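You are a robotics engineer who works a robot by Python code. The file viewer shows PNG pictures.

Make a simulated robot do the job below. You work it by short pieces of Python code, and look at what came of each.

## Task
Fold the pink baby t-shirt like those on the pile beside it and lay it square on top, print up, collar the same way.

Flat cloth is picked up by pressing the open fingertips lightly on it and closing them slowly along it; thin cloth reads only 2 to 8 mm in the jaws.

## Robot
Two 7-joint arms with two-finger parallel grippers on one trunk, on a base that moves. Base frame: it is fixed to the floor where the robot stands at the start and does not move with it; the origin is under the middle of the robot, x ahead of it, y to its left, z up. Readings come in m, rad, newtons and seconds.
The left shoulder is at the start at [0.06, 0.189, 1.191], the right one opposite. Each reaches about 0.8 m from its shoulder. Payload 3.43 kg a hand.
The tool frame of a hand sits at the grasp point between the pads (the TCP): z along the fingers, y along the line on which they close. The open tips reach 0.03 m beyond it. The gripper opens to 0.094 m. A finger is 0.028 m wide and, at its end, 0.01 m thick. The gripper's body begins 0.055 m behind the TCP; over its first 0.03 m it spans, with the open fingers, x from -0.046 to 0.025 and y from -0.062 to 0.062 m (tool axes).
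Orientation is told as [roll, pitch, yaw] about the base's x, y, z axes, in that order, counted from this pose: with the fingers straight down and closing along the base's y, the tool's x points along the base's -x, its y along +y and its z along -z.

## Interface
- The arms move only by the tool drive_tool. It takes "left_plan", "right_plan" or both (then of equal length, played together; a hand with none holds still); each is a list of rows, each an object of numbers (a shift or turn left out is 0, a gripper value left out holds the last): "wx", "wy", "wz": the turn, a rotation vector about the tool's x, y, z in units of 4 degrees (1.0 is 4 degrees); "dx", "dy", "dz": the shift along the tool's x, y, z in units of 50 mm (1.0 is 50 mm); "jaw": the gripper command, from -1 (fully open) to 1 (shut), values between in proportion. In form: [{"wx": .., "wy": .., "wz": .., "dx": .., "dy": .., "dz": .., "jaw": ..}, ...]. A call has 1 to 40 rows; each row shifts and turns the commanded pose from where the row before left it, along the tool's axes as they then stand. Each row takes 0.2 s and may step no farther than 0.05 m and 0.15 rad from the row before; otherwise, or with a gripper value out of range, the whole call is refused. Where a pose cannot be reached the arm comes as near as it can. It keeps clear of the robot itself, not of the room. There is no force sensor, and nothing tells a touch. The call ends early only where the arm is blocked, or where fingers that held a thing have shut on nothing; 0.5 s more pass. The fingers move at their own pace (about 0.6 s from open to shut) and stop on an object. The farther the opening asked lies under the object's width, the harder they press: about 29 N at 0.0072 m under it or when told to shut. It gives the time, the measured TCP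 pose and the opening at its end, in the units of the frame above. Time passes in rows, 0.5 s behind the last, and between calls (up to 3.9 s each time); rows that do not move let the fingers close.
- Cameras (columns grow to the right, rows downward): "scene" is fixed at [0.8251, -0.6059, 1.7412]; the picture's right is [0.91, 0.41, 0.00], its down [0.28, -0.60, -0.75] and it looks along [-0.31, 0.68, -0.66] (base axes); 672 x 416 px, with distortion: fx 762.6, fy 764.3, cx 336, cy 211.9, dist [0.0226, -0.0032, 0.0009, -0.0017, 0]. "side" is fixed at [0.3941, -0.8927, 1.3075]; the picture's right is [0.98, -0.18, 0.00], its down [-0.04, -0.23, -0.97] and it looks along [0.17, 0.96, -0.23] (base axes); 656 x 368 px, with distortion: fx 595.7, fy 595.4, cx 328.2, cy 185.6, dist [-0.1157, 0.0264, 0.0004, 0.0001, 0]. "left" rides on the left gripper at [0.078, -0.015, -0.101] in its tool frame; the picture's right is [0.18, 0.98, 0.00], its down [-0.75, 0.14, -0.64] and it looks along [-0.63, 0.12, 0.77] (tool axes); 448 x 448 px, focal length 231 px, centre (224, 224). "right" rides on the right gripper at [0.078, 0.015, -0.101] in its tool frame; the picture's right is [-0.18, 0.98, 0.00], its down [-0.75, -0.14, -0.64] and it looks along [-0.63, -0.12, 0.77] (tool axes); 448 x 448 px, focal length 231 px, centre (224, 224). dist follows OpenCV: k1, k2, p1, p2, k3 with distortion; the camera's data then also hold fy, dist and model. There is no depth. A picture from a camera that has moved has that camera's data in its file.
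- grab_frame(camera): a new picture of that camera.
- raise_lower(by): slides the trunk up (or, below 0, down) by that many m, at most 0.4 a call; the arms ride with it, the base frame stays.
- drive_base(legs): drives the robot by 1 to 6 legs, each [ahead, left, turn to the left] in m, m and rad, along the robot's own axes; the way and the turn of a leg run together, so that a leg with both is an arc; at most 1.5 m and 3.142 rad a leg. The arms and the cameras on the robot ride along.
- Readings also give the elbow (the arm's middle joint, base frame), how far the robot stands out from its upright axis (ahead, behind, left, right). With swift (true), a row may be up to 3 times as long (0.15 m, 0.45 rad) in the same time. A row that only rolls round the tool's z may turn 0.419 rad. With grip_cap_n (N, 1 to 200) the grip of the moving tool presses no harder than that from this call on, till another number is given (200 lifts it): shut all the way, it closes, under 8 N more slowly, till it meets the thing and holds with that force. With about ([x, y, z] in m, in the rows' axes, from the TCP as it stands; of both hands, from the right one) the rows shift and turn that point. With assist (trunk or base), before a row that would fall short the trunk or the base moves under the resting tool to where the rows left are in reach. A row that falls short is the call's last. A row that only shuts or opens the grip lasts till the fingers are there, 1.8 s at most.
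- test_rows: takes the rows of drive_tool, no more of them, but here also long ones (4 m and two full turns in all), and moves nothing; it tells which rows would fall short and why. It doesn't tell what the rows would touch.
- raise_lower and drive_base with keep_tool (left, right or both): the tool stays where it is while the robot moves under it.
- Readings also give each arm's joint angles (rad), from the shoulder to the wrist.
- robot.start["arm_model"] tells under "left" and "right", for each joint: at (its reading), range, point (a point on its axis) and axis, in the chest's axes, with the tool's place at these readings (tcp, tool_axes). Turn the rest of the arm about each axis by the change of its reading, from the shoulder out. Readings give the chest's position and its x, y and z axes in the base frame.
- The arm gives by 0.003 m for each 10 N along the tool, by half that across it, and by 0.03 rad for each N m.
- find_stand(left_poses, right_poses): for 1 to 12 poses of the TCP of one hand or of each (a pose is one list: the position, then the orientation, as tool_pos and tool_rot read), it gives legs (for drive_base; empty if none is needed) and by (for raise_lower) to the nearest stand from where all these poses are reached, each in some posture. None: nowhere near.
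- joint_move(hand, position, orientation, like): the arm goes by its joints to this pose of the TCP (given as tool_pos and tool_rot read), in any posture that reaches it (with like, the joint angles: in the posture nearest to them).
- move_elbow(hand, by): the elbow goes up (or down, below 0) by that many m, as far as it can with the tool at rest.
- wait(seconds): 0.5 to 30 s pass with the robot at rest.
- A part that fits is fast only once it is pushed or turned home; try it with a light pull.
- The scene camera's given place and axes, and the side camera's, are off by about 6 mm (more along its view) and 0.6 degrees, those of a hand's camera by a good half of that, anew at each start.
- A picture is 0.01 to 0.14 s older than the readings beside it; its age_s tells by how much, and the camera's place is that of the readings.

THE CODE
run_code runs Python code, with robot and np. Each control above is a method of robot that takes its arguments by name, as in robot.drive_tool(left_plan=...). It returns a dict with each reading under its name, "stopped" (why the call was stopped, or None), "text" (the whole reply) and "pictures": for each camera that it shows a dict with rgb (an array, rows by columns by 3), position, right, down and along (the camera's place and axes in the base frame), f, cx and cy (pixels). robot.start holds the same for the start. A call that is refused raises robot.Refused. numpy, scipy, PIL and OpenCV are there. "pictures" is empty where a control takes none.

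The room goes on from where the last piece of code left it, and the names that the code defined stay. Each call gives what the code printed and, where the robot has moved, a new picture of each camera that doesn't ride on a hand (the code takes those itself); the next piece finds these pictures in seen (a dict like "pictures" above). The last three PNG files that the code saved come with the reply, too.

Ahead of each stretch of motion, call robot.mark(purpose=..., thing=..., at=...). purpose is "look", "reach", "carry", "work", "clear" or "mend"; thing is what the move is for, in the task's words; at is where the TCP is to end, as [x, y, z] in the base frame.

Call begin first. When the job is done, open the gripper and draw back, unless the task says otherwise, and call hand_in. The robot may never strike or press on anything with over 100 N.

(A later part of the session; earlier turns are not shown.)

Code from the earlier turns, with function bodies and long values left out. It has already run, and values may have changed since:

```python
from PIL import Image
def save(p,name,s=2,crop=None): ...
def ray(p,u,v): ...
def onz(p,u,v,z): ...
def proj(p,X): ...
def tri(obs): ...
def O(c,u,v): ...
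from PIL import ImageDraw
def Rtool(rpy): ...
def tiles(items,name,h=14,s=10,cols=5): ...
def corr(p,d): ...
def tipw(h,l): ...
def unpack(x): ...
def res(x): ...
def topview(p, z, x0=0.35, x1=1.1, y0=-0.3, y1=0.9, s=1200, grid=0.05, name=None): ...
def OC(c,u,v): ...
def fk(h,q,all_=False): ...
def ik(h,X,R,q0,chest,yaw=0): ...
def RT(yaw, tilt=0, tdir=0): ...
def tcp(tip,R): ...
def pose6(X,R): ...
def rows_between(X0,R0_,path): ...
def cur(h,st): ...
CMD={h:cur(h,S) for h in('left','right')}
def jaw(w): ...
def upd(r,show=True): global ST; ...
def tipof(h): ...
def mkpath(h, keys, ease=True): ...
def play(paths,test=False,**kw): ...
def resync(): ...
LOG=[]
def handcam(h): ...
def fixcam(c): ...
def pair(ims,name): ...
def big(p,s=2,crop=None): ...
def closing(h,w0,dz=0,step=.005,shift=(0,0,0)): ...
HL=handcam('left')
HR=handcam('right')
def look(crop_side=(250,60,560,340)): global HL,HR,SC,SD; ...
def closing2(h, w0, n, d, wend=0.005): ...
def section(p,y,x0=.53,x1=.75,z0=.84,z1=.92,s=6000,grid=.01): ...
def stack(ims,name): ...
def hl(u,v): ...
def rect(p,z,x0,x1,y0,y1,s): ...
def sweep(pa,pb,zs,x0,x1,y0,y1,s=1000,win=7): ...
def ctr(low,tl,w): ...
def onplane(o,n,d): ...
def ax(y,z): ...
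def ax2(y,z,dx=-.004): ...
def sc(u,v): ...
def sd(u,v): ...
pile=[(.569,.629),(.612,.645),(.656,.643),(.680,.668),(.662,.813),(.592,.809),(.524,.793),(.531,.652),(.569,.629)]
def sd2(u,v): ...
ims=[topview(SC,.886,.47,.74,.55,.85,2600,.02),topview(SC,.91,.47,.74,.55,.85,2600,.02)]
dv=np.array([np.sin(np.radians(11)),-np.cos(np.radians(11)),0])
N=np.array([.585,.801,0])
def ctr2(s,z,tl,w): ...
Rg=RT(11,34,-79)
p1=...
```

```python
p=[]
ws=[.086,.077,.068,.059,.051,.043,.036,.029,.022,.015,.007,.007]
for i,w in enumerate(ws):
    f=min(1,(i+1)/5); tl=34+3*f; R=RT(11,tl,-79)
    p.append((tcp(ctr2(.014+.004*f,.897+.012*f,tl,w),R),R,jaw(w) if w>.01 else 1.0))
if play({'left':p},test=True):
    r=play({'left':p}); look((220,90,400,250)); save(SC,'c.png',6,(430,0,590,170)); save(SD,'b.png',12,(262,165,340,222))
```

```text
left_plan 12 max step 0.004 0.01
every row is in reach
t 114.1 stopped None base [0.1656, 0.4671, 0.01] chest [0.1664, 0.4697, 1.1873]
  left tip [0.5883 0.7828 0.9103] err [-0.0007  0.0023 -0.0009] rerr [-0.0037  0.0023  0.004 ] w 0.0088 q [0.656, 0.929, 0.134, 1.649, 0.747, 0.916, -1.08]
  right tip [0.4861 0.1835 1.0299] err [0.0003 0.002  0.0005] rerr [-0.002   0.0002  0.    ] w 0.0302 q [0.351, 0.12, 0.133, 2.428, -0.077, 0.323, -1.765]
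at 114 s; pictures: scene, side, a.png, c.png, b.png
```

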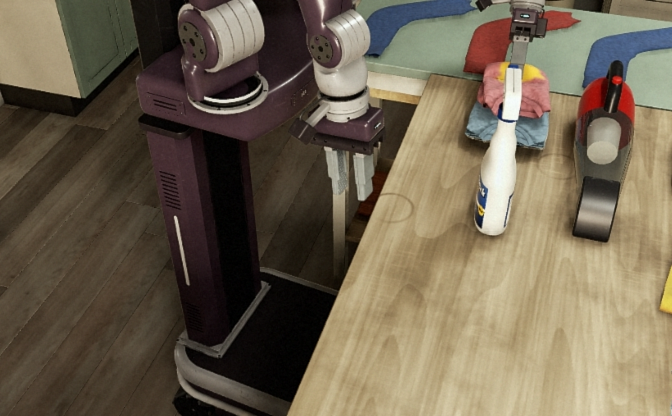

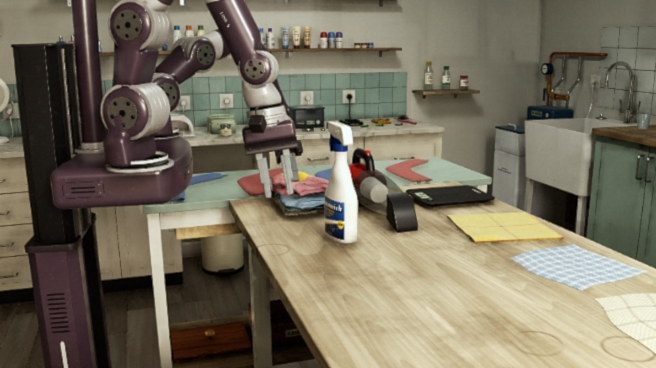

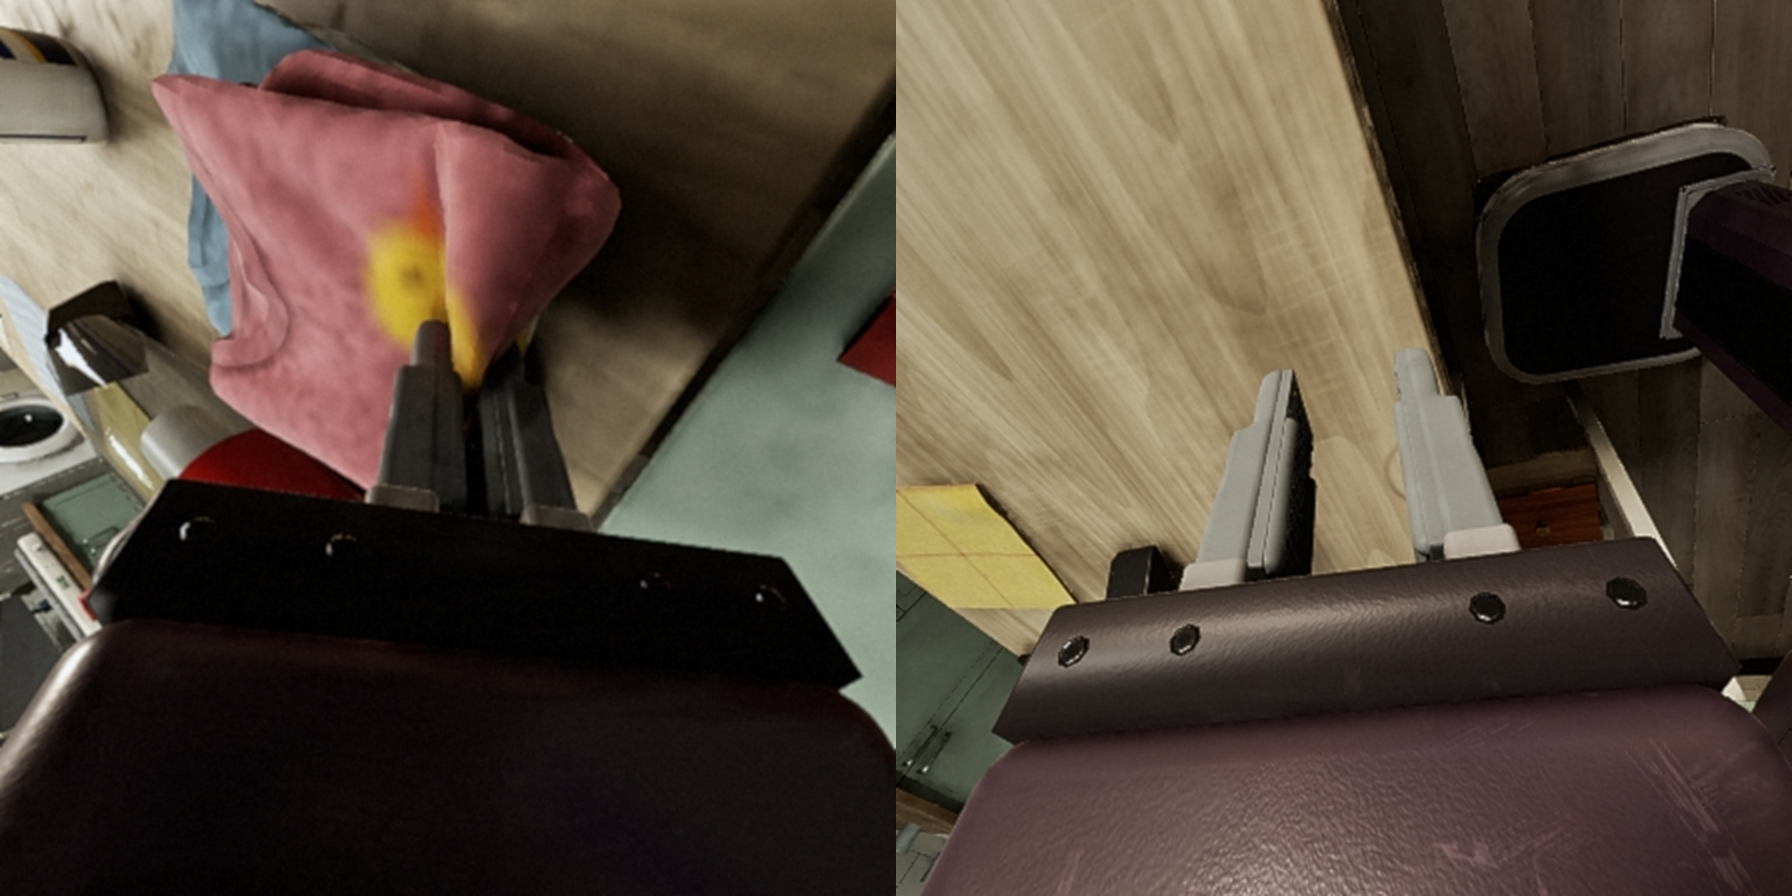

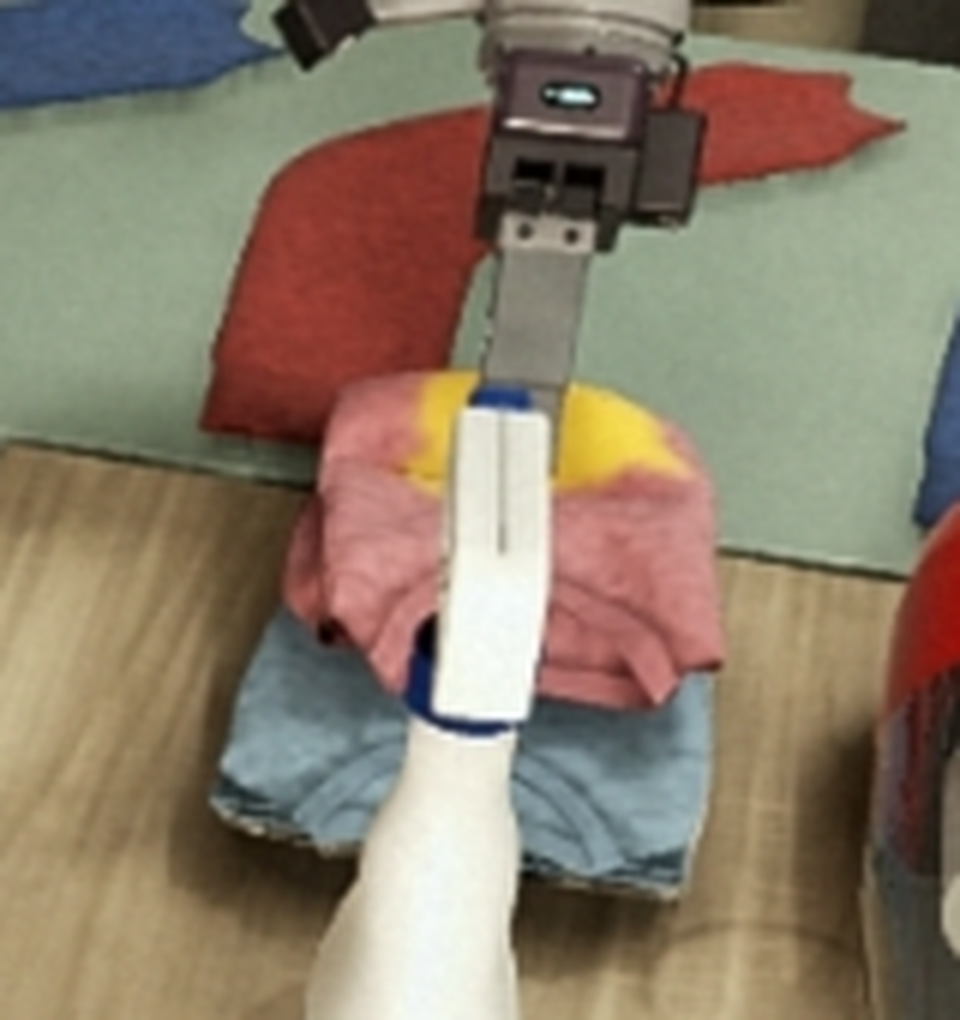

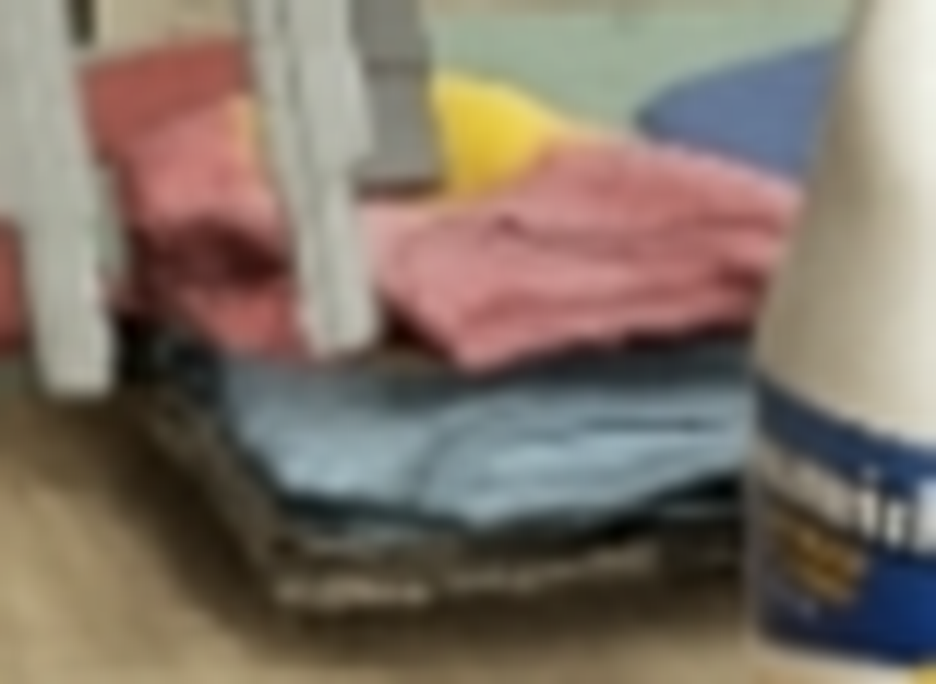

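```python
pL=mkpath('left',[(8,(.592,.765,.99),RT(10,22,-80),None),(16,(.585,.775,1.07),RT(9,6,-81),None),(30,(.555,.825,1.085),RT(8,0,-82),None)])
pR=mkpath('right',[(9,(.485,.33,1.02),RT(22,3,-30),.06),(18,(.51,.49,.99),RT(-44),None),(24,(.59,.548,.945),RT(-82),None),(30,(.630,.556,.885),RT(-82),None)])
if play({'left':pL,'right':pR},test=True):
    robot.mark(purpose='mend',thing='pile of shirts: push it back to its place',at=[.615,.623,.895])
    r=play({'left':pL,'right':pR}); look((220,90,400,250)); save(SC,'c.png',6,(430,0,590,170)); save(SD,'b.png',8,(235,110,355,230))
```

```text
left_plan 30 max step 0.0136 0.037
right_plan 30 max step 0.0224 0.135
every row is in reach
t 121.2 stopped None base [0.1656, 0.4671, 0.01] chest [0.1667, 0.4708, 1.1868]
  left tip [0.5534 0.8271 1.0839] err [-0.0017  0.0024 -0.0011] rerr [-0.0086 -0.0032  0.0034] w 0.0084 q [0.468, 0.379, -0.051, 1.967, 0.01, 0.845, -0.34]
  right tip [0.6297 0.556  0.8853] err [-0.0003  0.0001  0.0003] rerr [-0.0018 -0.0013  0.0002] w 0.0603 q [-0.592, 0.96, 0.194, 1.311, -0.005, 0.674, 2.035]
at 121 s; pictures: scene, side, a.png, c.png, b.png
```

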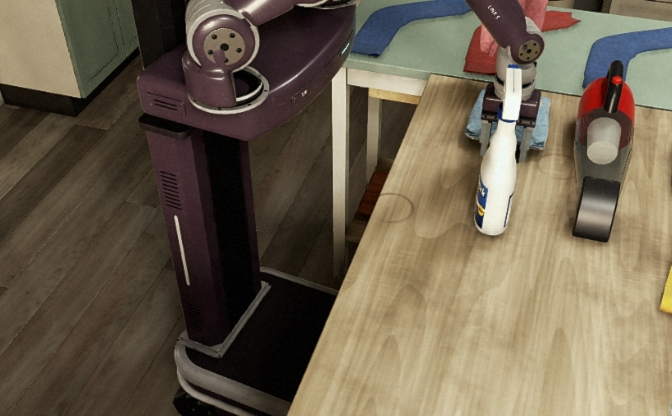

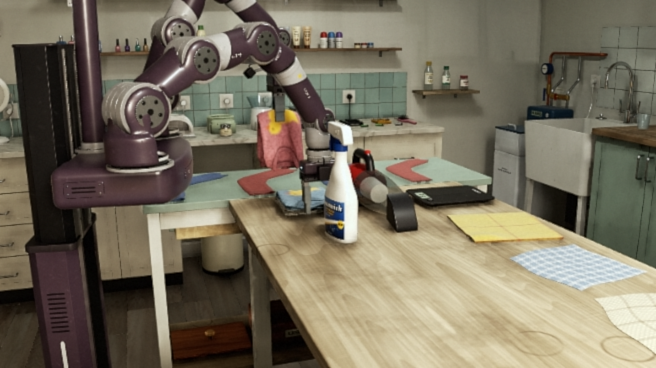

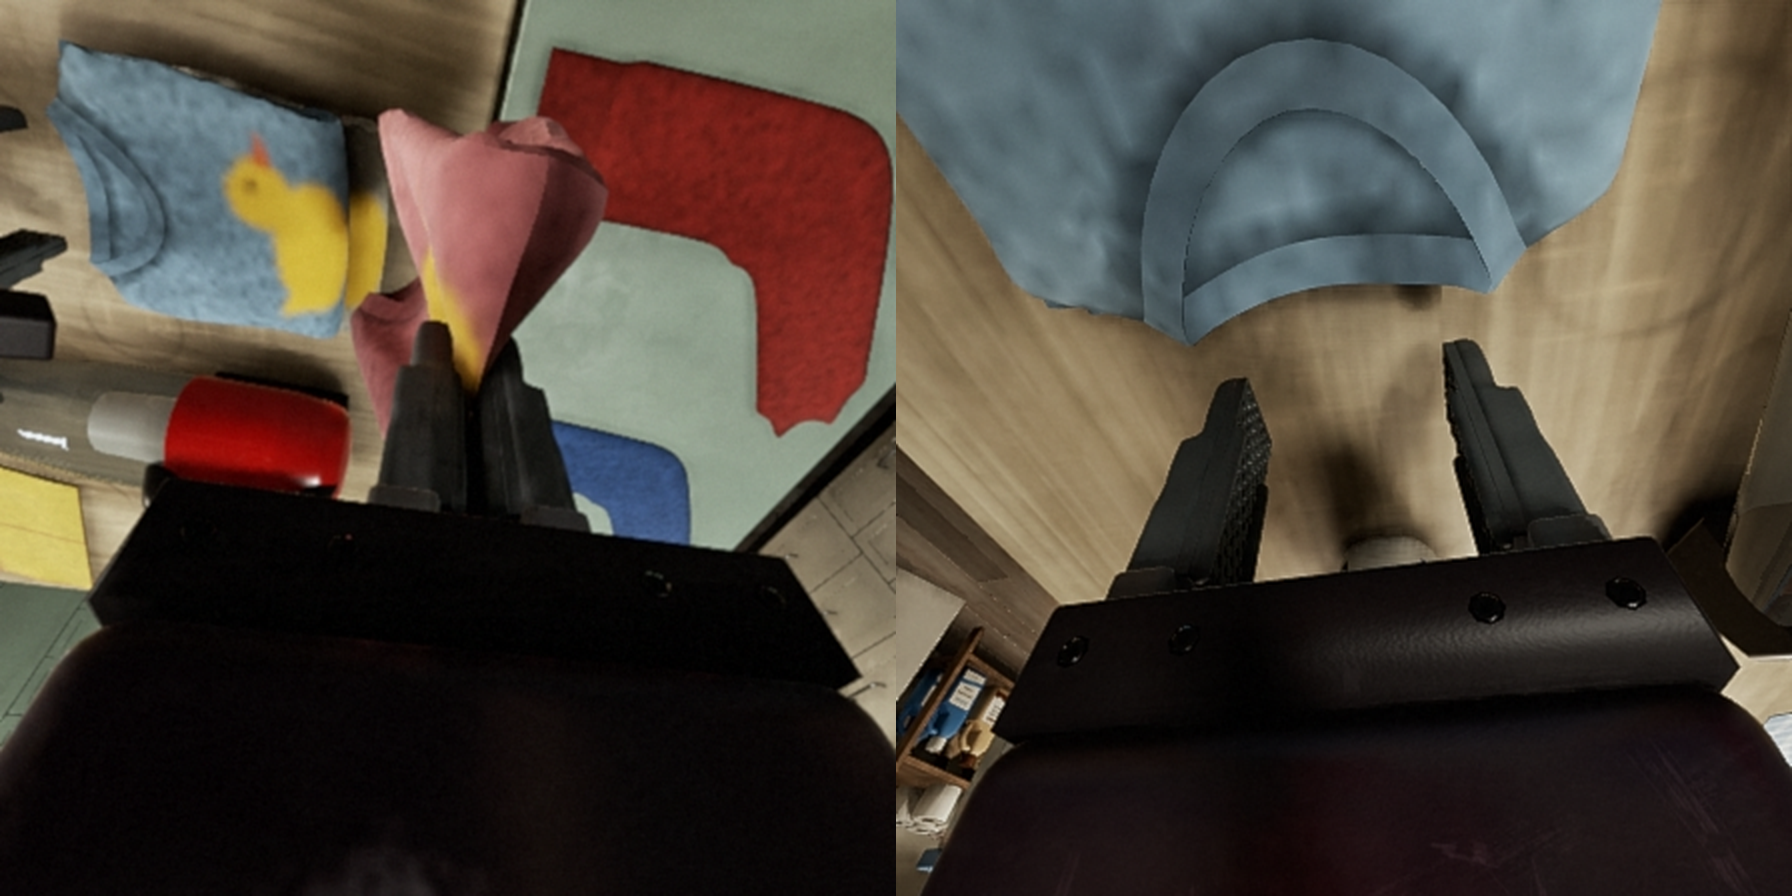

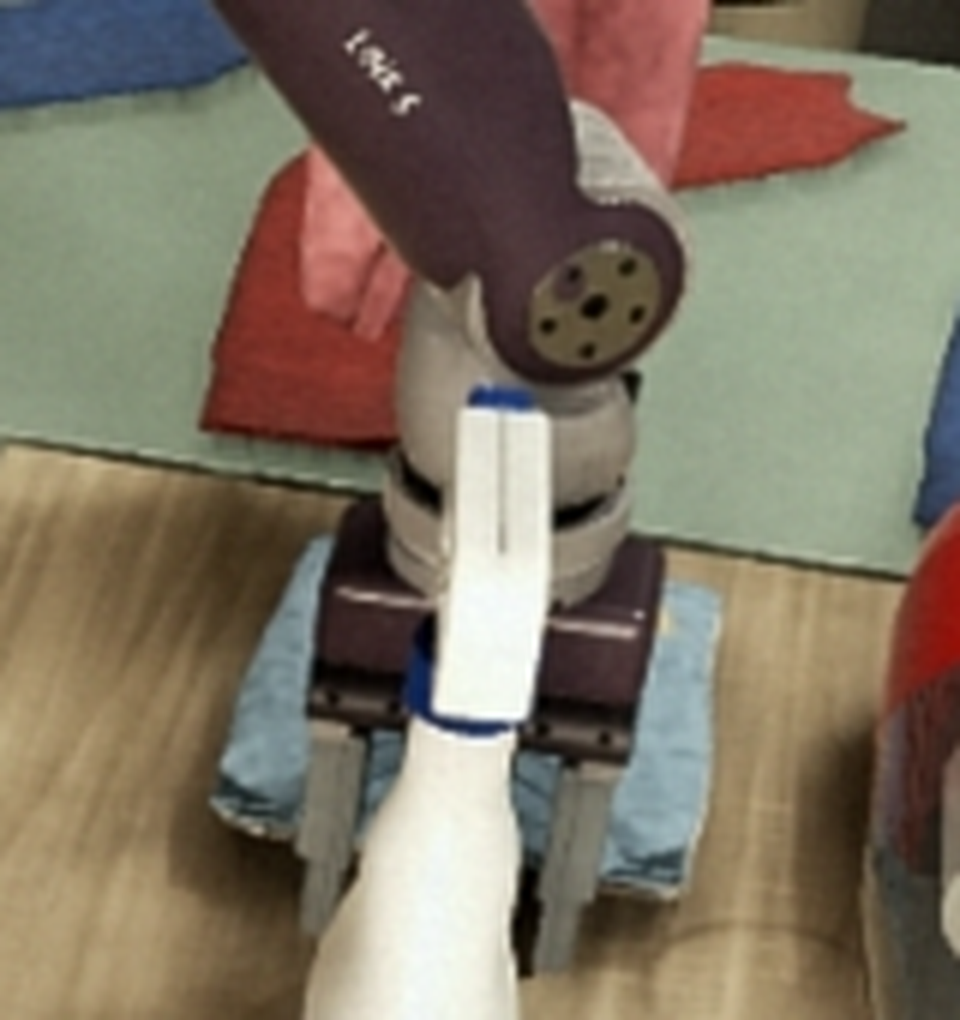

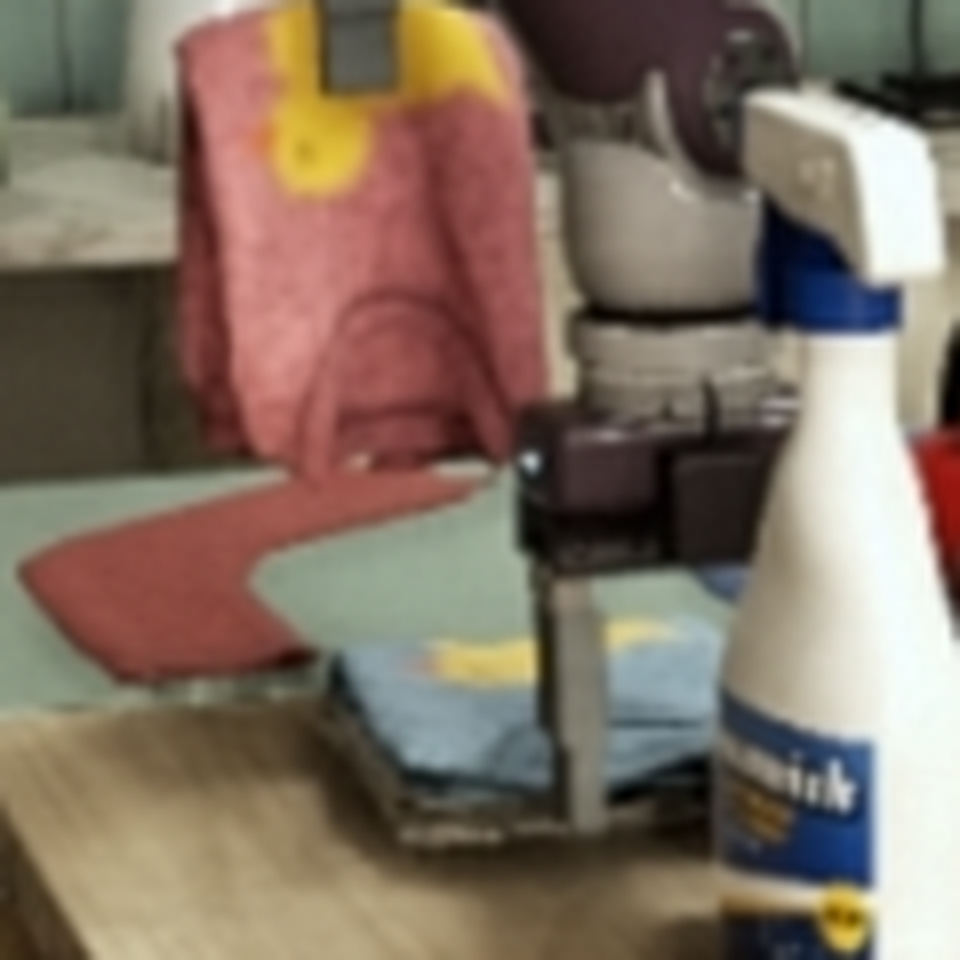

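```python
import inspect
print(CMD); print(pile)
look((220,90,400,250)); save(SC,'c.png',6,(430,0,590,170))
```

```text
{'left': (array([0.555, 0.825, 1.115]), array([[-0.9903, -0.1392,  0.    ],
       [-0.1392,  0.9903, -0.    ],
       [-0.    , -0.    , -1.    ]])), 'right': (array([0.63 , 0.556, 0.915]), array([[-0.1392,  0.9903,  0.    ],
       [ 0.9903,  0.1392,  0.    ],
       [ 0.    ,  0.    , -1.    ]]))}
[(0.569, 0.629), (0.612, 0.645), (0.656, 0.643), (0.68, 0.668), (0.662, 0.813), (0.592, 0.809), (0.524, 0.793), (0.531, 0.652), (0.569, 0.629)]
at 122 s; pictures: a.png, b.png, c.png
```

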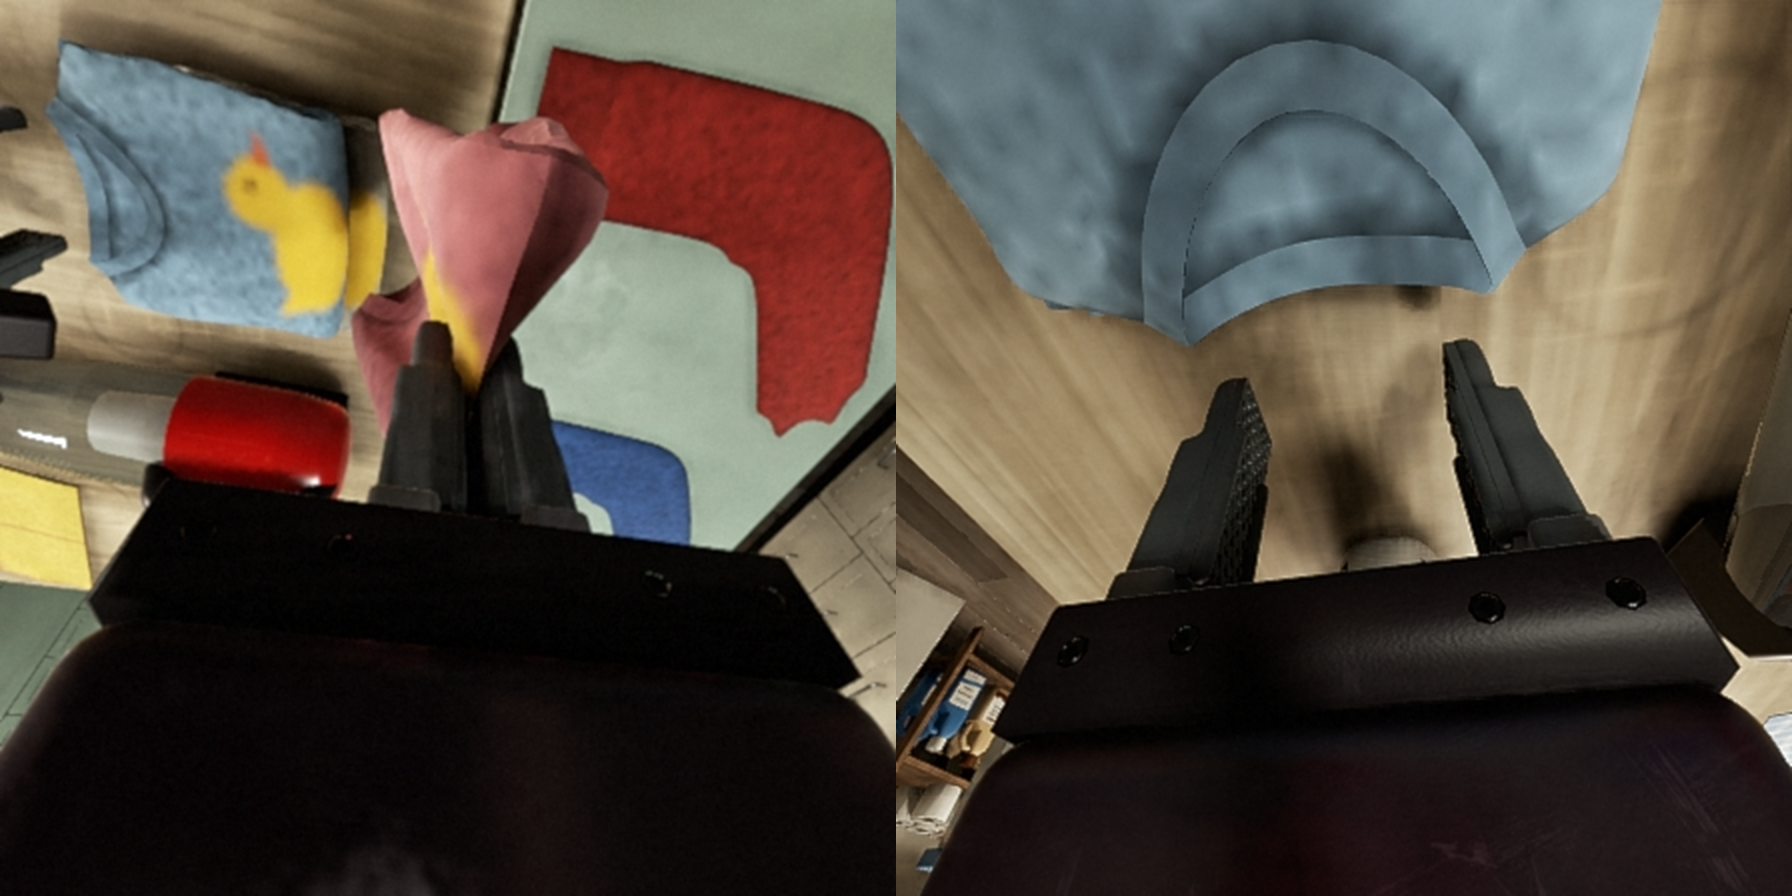

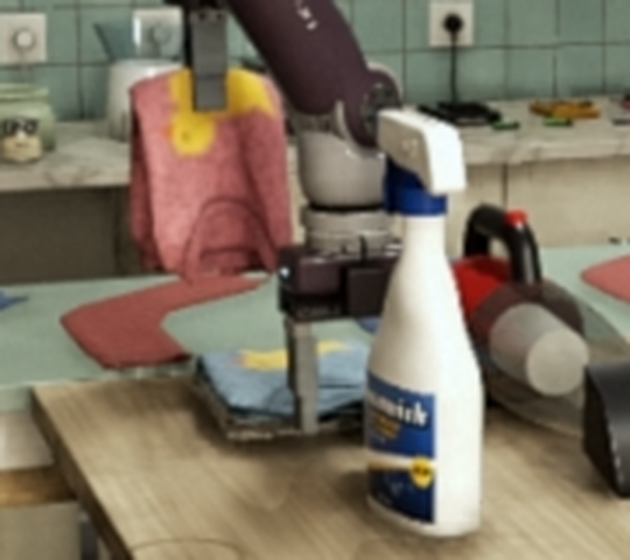

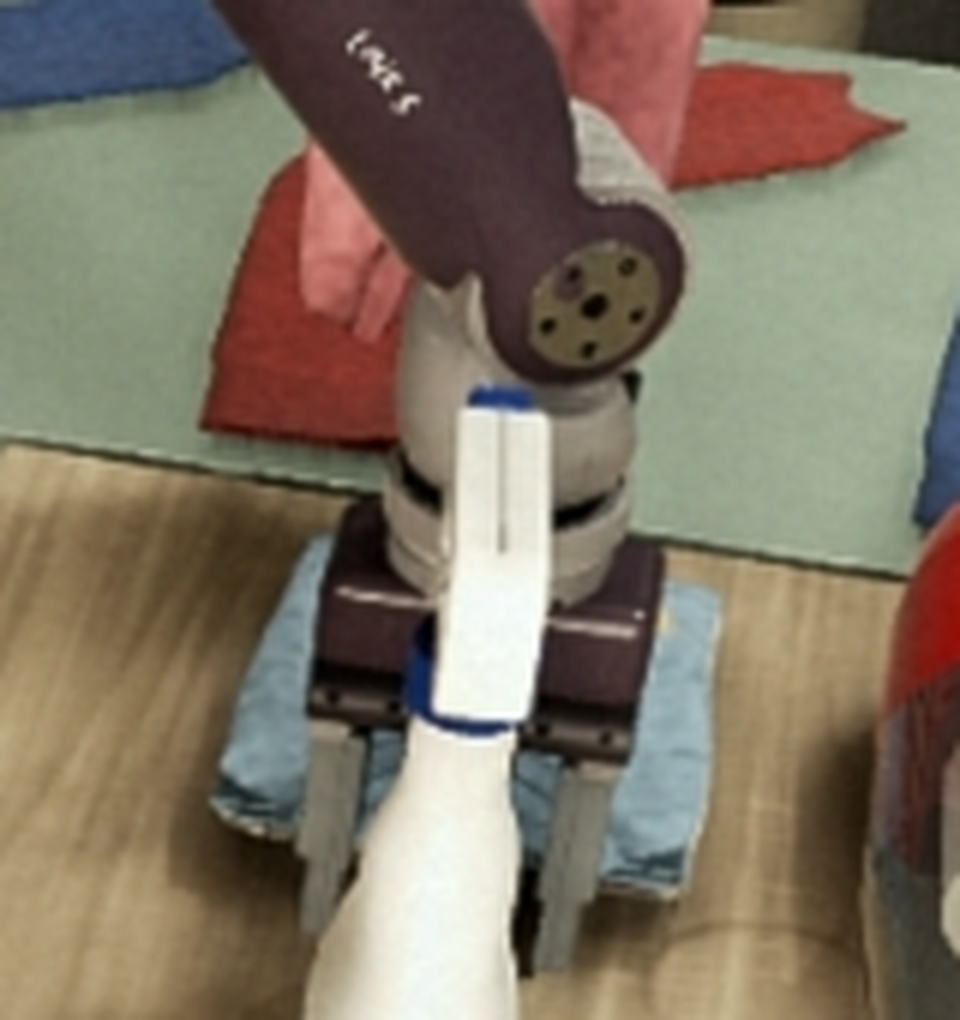

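```python
robot.mark(purpose='mend',thing='pile of shirts: push it back',at=[0.617,0.614,0.895])
p=mkpath('right',[(3,(0.632,0.563,0.867),None,None),(6,(0.628,0.578,0.865),None,None),(14,(0.6172,0.614,0.865),None,None)])
if play({'right':p},test=True):
    r=play({'right':p})
look((220,90,400,250)); save(SC,'c.png',6,(430,0,590,170))
```

```text
right_plan 14 max step 0.0072 0.0
every row is in reach
t 125.2 stopped None base [0.1656, 0.4672, 0.01] chest [0.1667, 0.4712, 1.1868]
  left tip [0.5537 0.8274 1.0838] err [-0.0014  0.0027 -0.0012] rerr [-0.0086 -0.0032  0.0034] w 0.0084 q [0.468, 0.379, -0.051, 1.965, 0.01, 0.845, -0.339]
  right tip [0.6169 0.6143 0.8649] err [-0.0004  0.0005 -0.0001] rerr [-0.0057 -0.0028  0.0002] w 0.0603 q [-0.7, 1.098, 0.15, 1.152, -0.007, 0.742, 2.143]
at 125 s; pictures: scene, side, a.png, b.png, c.png
```

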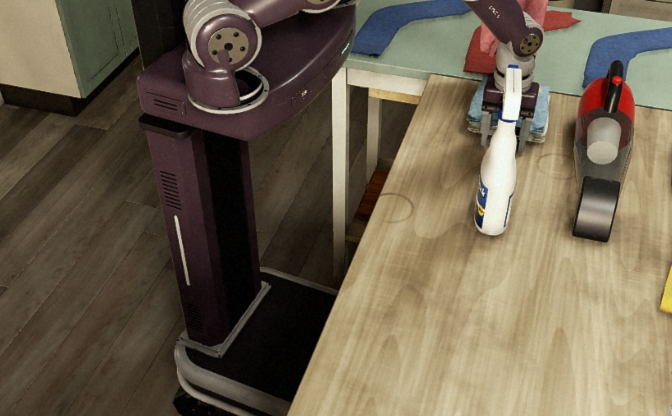

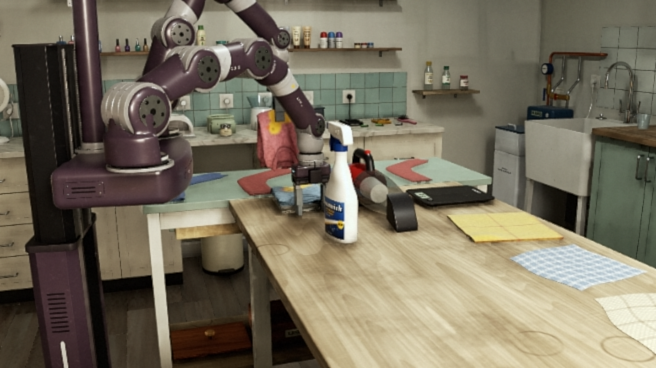

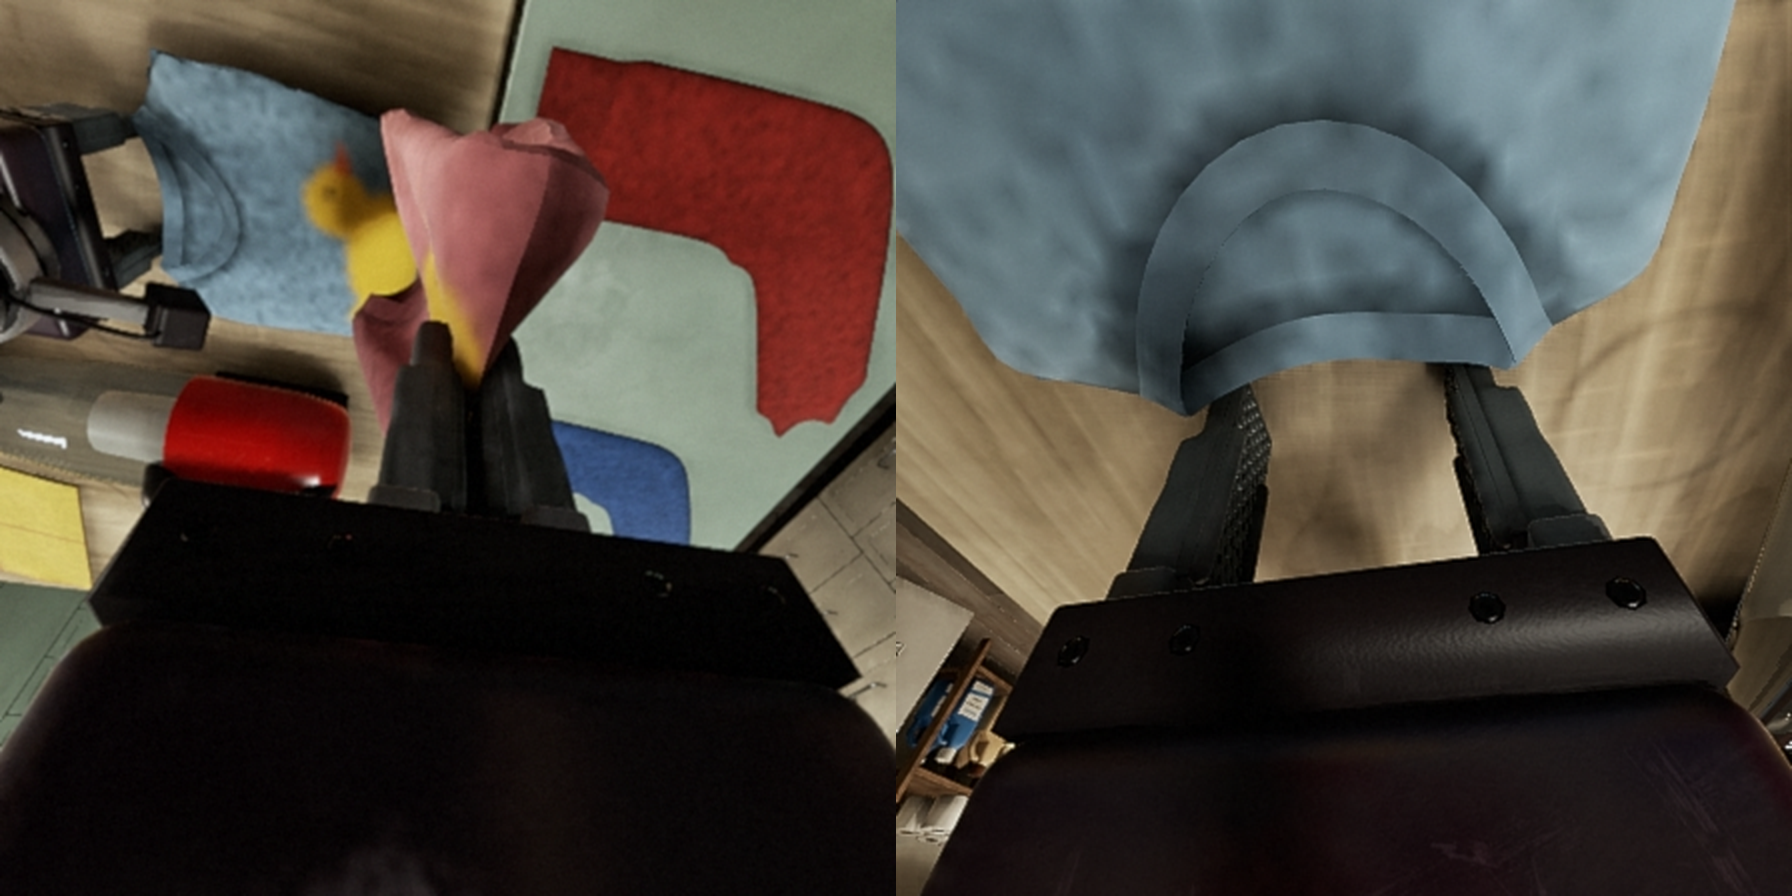

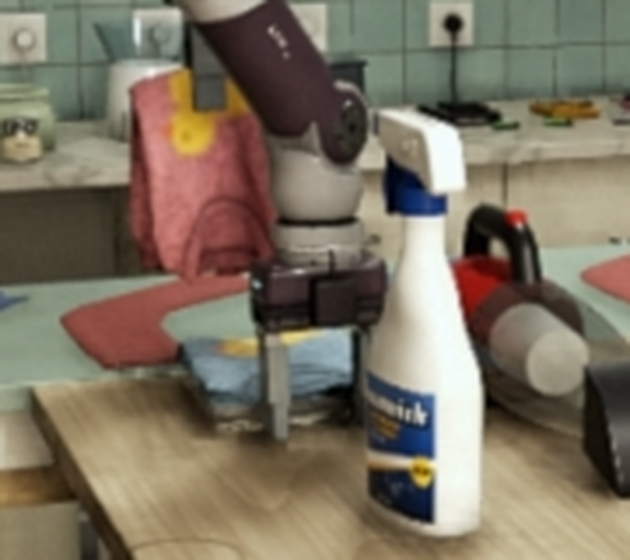

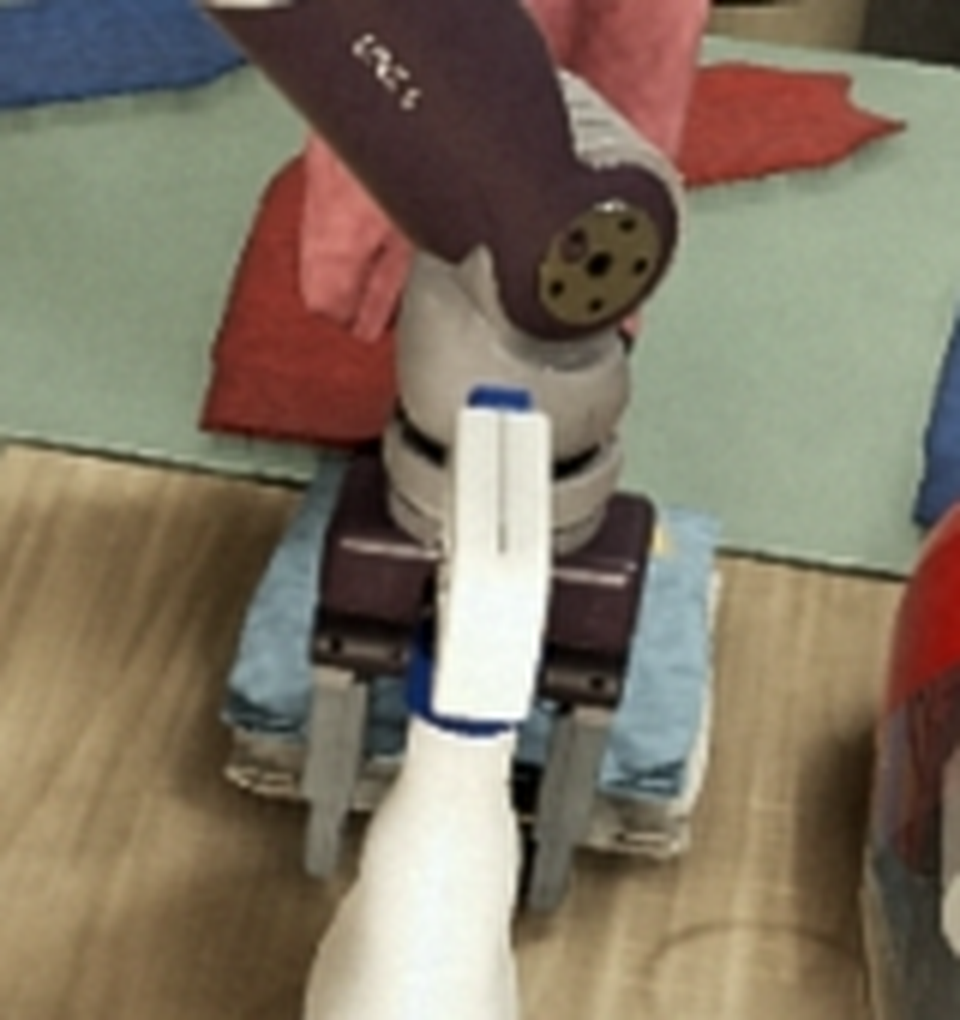

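```python
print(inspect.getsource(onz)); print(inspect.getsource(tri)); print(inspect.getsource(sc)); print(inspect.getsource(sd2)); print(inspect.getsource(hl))
for z in (0.886,):
    for nm,(u,v) in {'c1':(1185-896,413),'c2':(1514-896,368)}.items():
        print('R',nm,onz(HR,(u/2,v/2),z).round(4))
    for nm,(u,v) in {'c_near':(133,112),'c_far':(163,270),'sh_near':(153,52)}.items():
        print('L',nm,onz(HL,(u/2,v/2),z).round(4))
def outline(im,pts,x1,y1,s,col=(255,0,0)):
    d=ImageDraw.Draw(im); d.line([((y1-y)*s,(x1-x)*s) for x,y in pts],fill=col,width=1); return im
ims=[]
for P in (HL,HR,SC):
    im=topview(P,0.886,0.48,0.72,0.56,0.86,2000,0.05); ims.append(outline(im,pile,0.72,0.86,2000))
pair(ims,'a.png')
```

```text
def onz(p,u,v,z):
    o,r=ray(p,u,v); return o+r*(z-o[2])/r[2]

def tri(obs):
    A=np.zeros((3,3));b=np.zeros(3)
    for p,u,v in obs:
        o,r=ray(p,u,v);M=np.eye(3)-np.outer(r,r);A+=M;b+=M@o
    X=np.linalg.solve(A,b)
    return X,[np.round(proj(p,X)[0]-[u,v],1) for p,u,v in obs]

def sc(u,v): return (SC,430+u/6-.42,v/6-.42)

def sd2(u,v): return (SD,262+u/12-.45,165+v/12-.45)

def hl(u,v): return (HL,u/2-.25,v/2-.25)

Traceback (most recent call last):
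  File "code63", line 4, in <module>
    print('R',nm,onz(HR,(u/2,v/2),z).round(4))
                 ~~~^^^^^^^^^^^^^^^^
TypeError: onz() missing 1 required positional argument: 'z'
at 125 s; pictures: none, as the robot has not moved
```

```python
for z in (0.886,):
    for nm,(u,v) in {'c1':(1185-896,413),'c2':(1514-896,368)}.items():
        print('R',nm,onz(HR,u/2,v/2,z).round(4))
    for nm,(u,v) in {'c_near':(133,112),'c_far':(163,270),'sh_near':(153,52)}.items():
        print('L',nm,onz(HL,u/2,v/2,z).round(4))
def outline(im,pts,x1,y1,s,col=(255,0,0)):
    d=ImageDraw.Draw(im); d.line([((y1-y)*s,(x1-x)*s) for x,y in pts],fill=col,width=1); return im
ims=[]
for P in (HL,HR,SC):
    im=topview(P,0.886,0.48,0.72,0.56,0.86,2000,0.05); ims.append(outline(im,pile,0.72,0.86,2000))
pair(ims,'a.png')
```

```text
R c1 [0.5728 0.6277 0.886 ]
R c2 [0.6615 0.6378 0.886 ]
L c_near [0.5659 0.632  0.886 ]
L c_far [0.6574 0.6432 0.886 ]
L sh_near [0.5337 0.6449 0.886 ]
at 125 s; pictures: a.png
```

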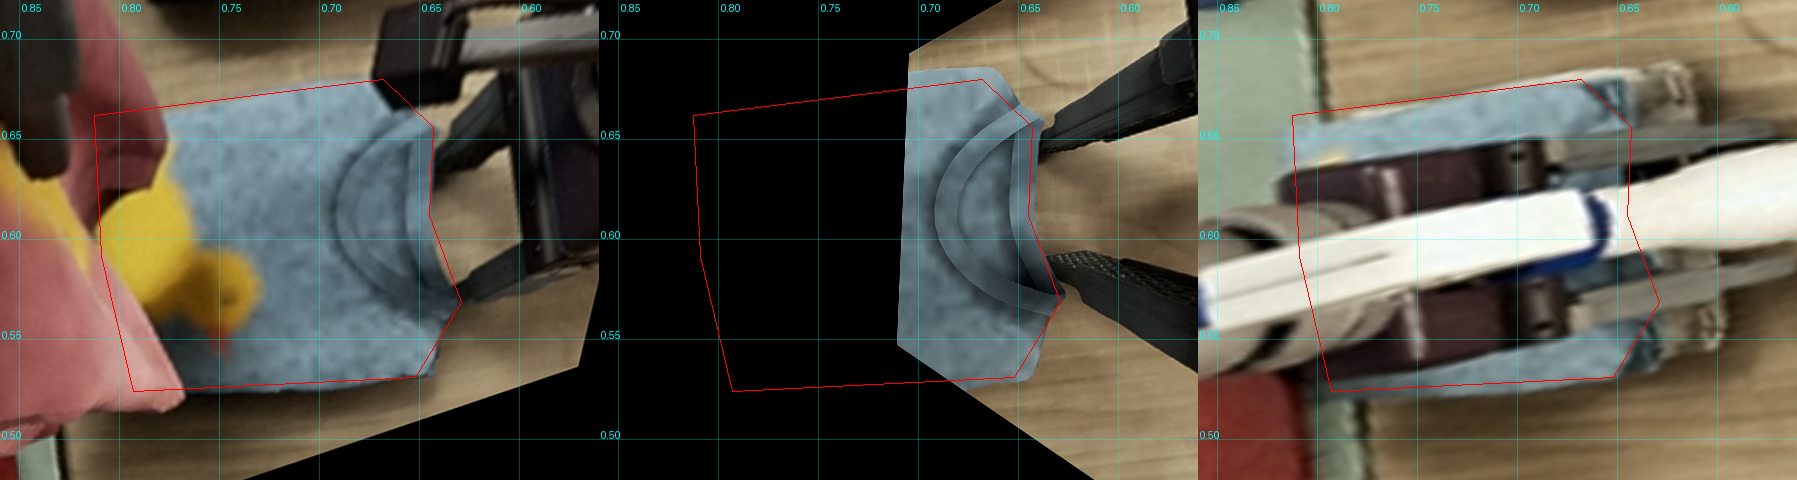

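```python
s0=robot.start['pictures']['scene']['rgb']; d0=robot.start['pictures']['side']['rgb']
def cr(a,crop,s):
    im=Image.fromarray(np.asarray(a).astype(np.uint8)).crop(crop); return im.resize((im.width*s,im.height*s),Image.LANCZOS)
pair([cr(s0,(455,65,565,160),8),cr(SC['rgb'],(455,65,565,160),8)],'a.png')
pair([cr(d0,(262,175,340,222),11),cr(SD['rgb'],(262,175,340,222),11)],'b.png')
```

```text
at 125 s; pictures: a.png, b.png
```

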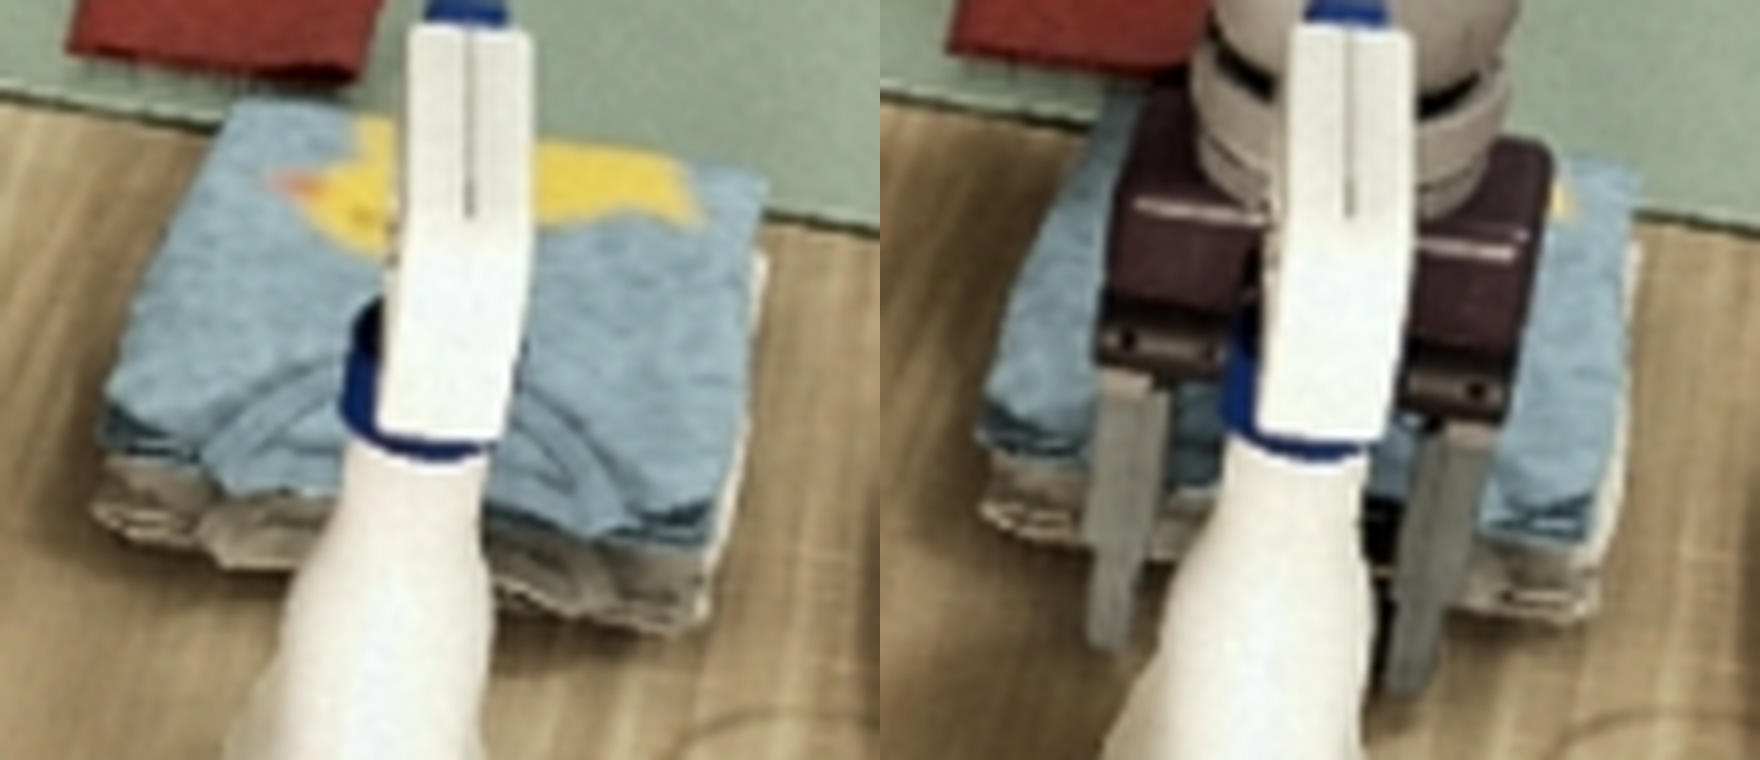

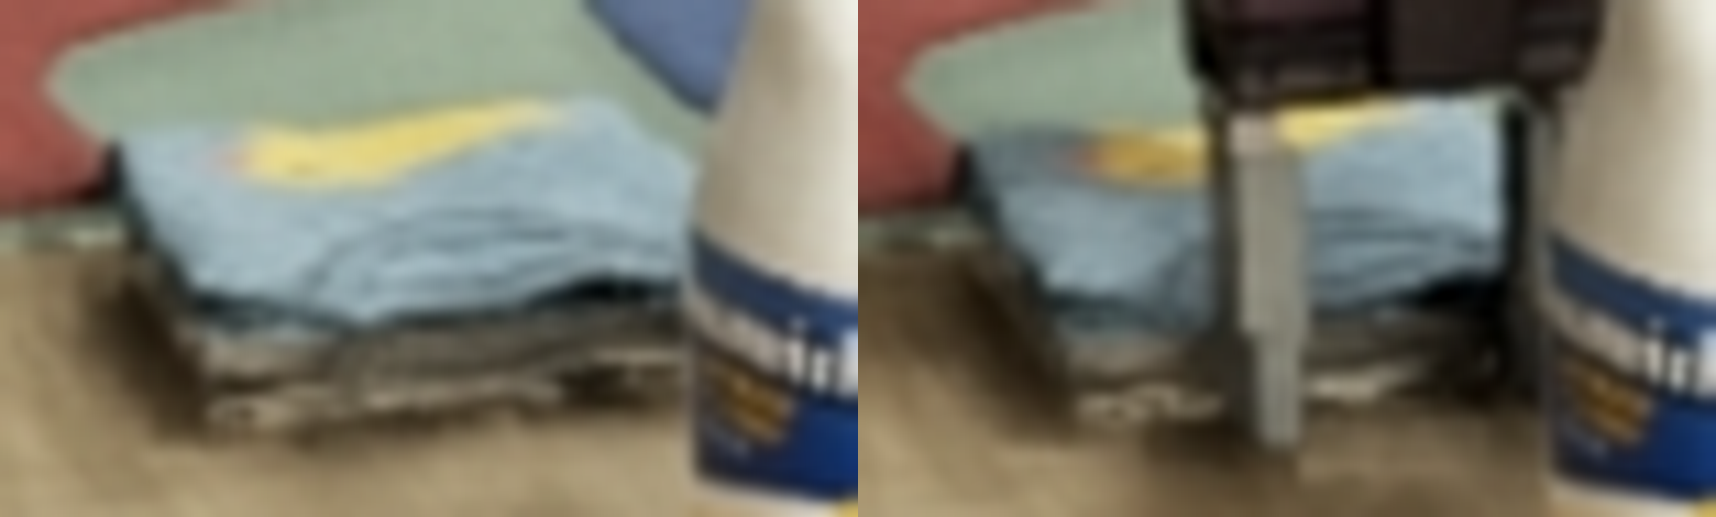

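```python
robot.mark(purpose='clear',thing='pile of shirts',at=[0.42,0.20,1.07])
p=mkpath('right',[(3,(0.619,0.596,0.882),None,None),(6,(0.590,0.572,0.945),None,None),(10,(0.510,0.495,0.99),RT(-72),None),(15,(0.46,0.34,1.02),RT(-52),None),(20,(0.42,0.20,1.04),RT(-35),None)])
if play({'right':p},test=True):
    r=play({'right':p})
look((220,90,400,250)); save(SC,'c.png',6,(430,0,590,170))
```

```text
right_plan 20 max step 0.0381 0.076
every row is in reach
t 129.7 stopped None base [0.1656, 0.4672, 0.01] chest [0.166, 0.4698, 1.186]
  left tip [0.5535 0.8267 1.084 ] err [-0.0016  0.0019 -0.001 ] rerr [-0.0066 -0.003   0.0034] w 0.0084 q [0.468, 0.368, -0.023, 1.946, 0.01, 0.85, -0.34]
  right tip [0.4199 0.2    1.0409] err [-0.0002  0.      0.0009] rerr [-0.0001 -0.0036  0.0029] w 0.0603 q [0.41, -0.105, 0.276, 2.456, 0.003, 0.51, 0.204]
at 130 s; pictures: scene, side, a.png, b.png, c.png
```

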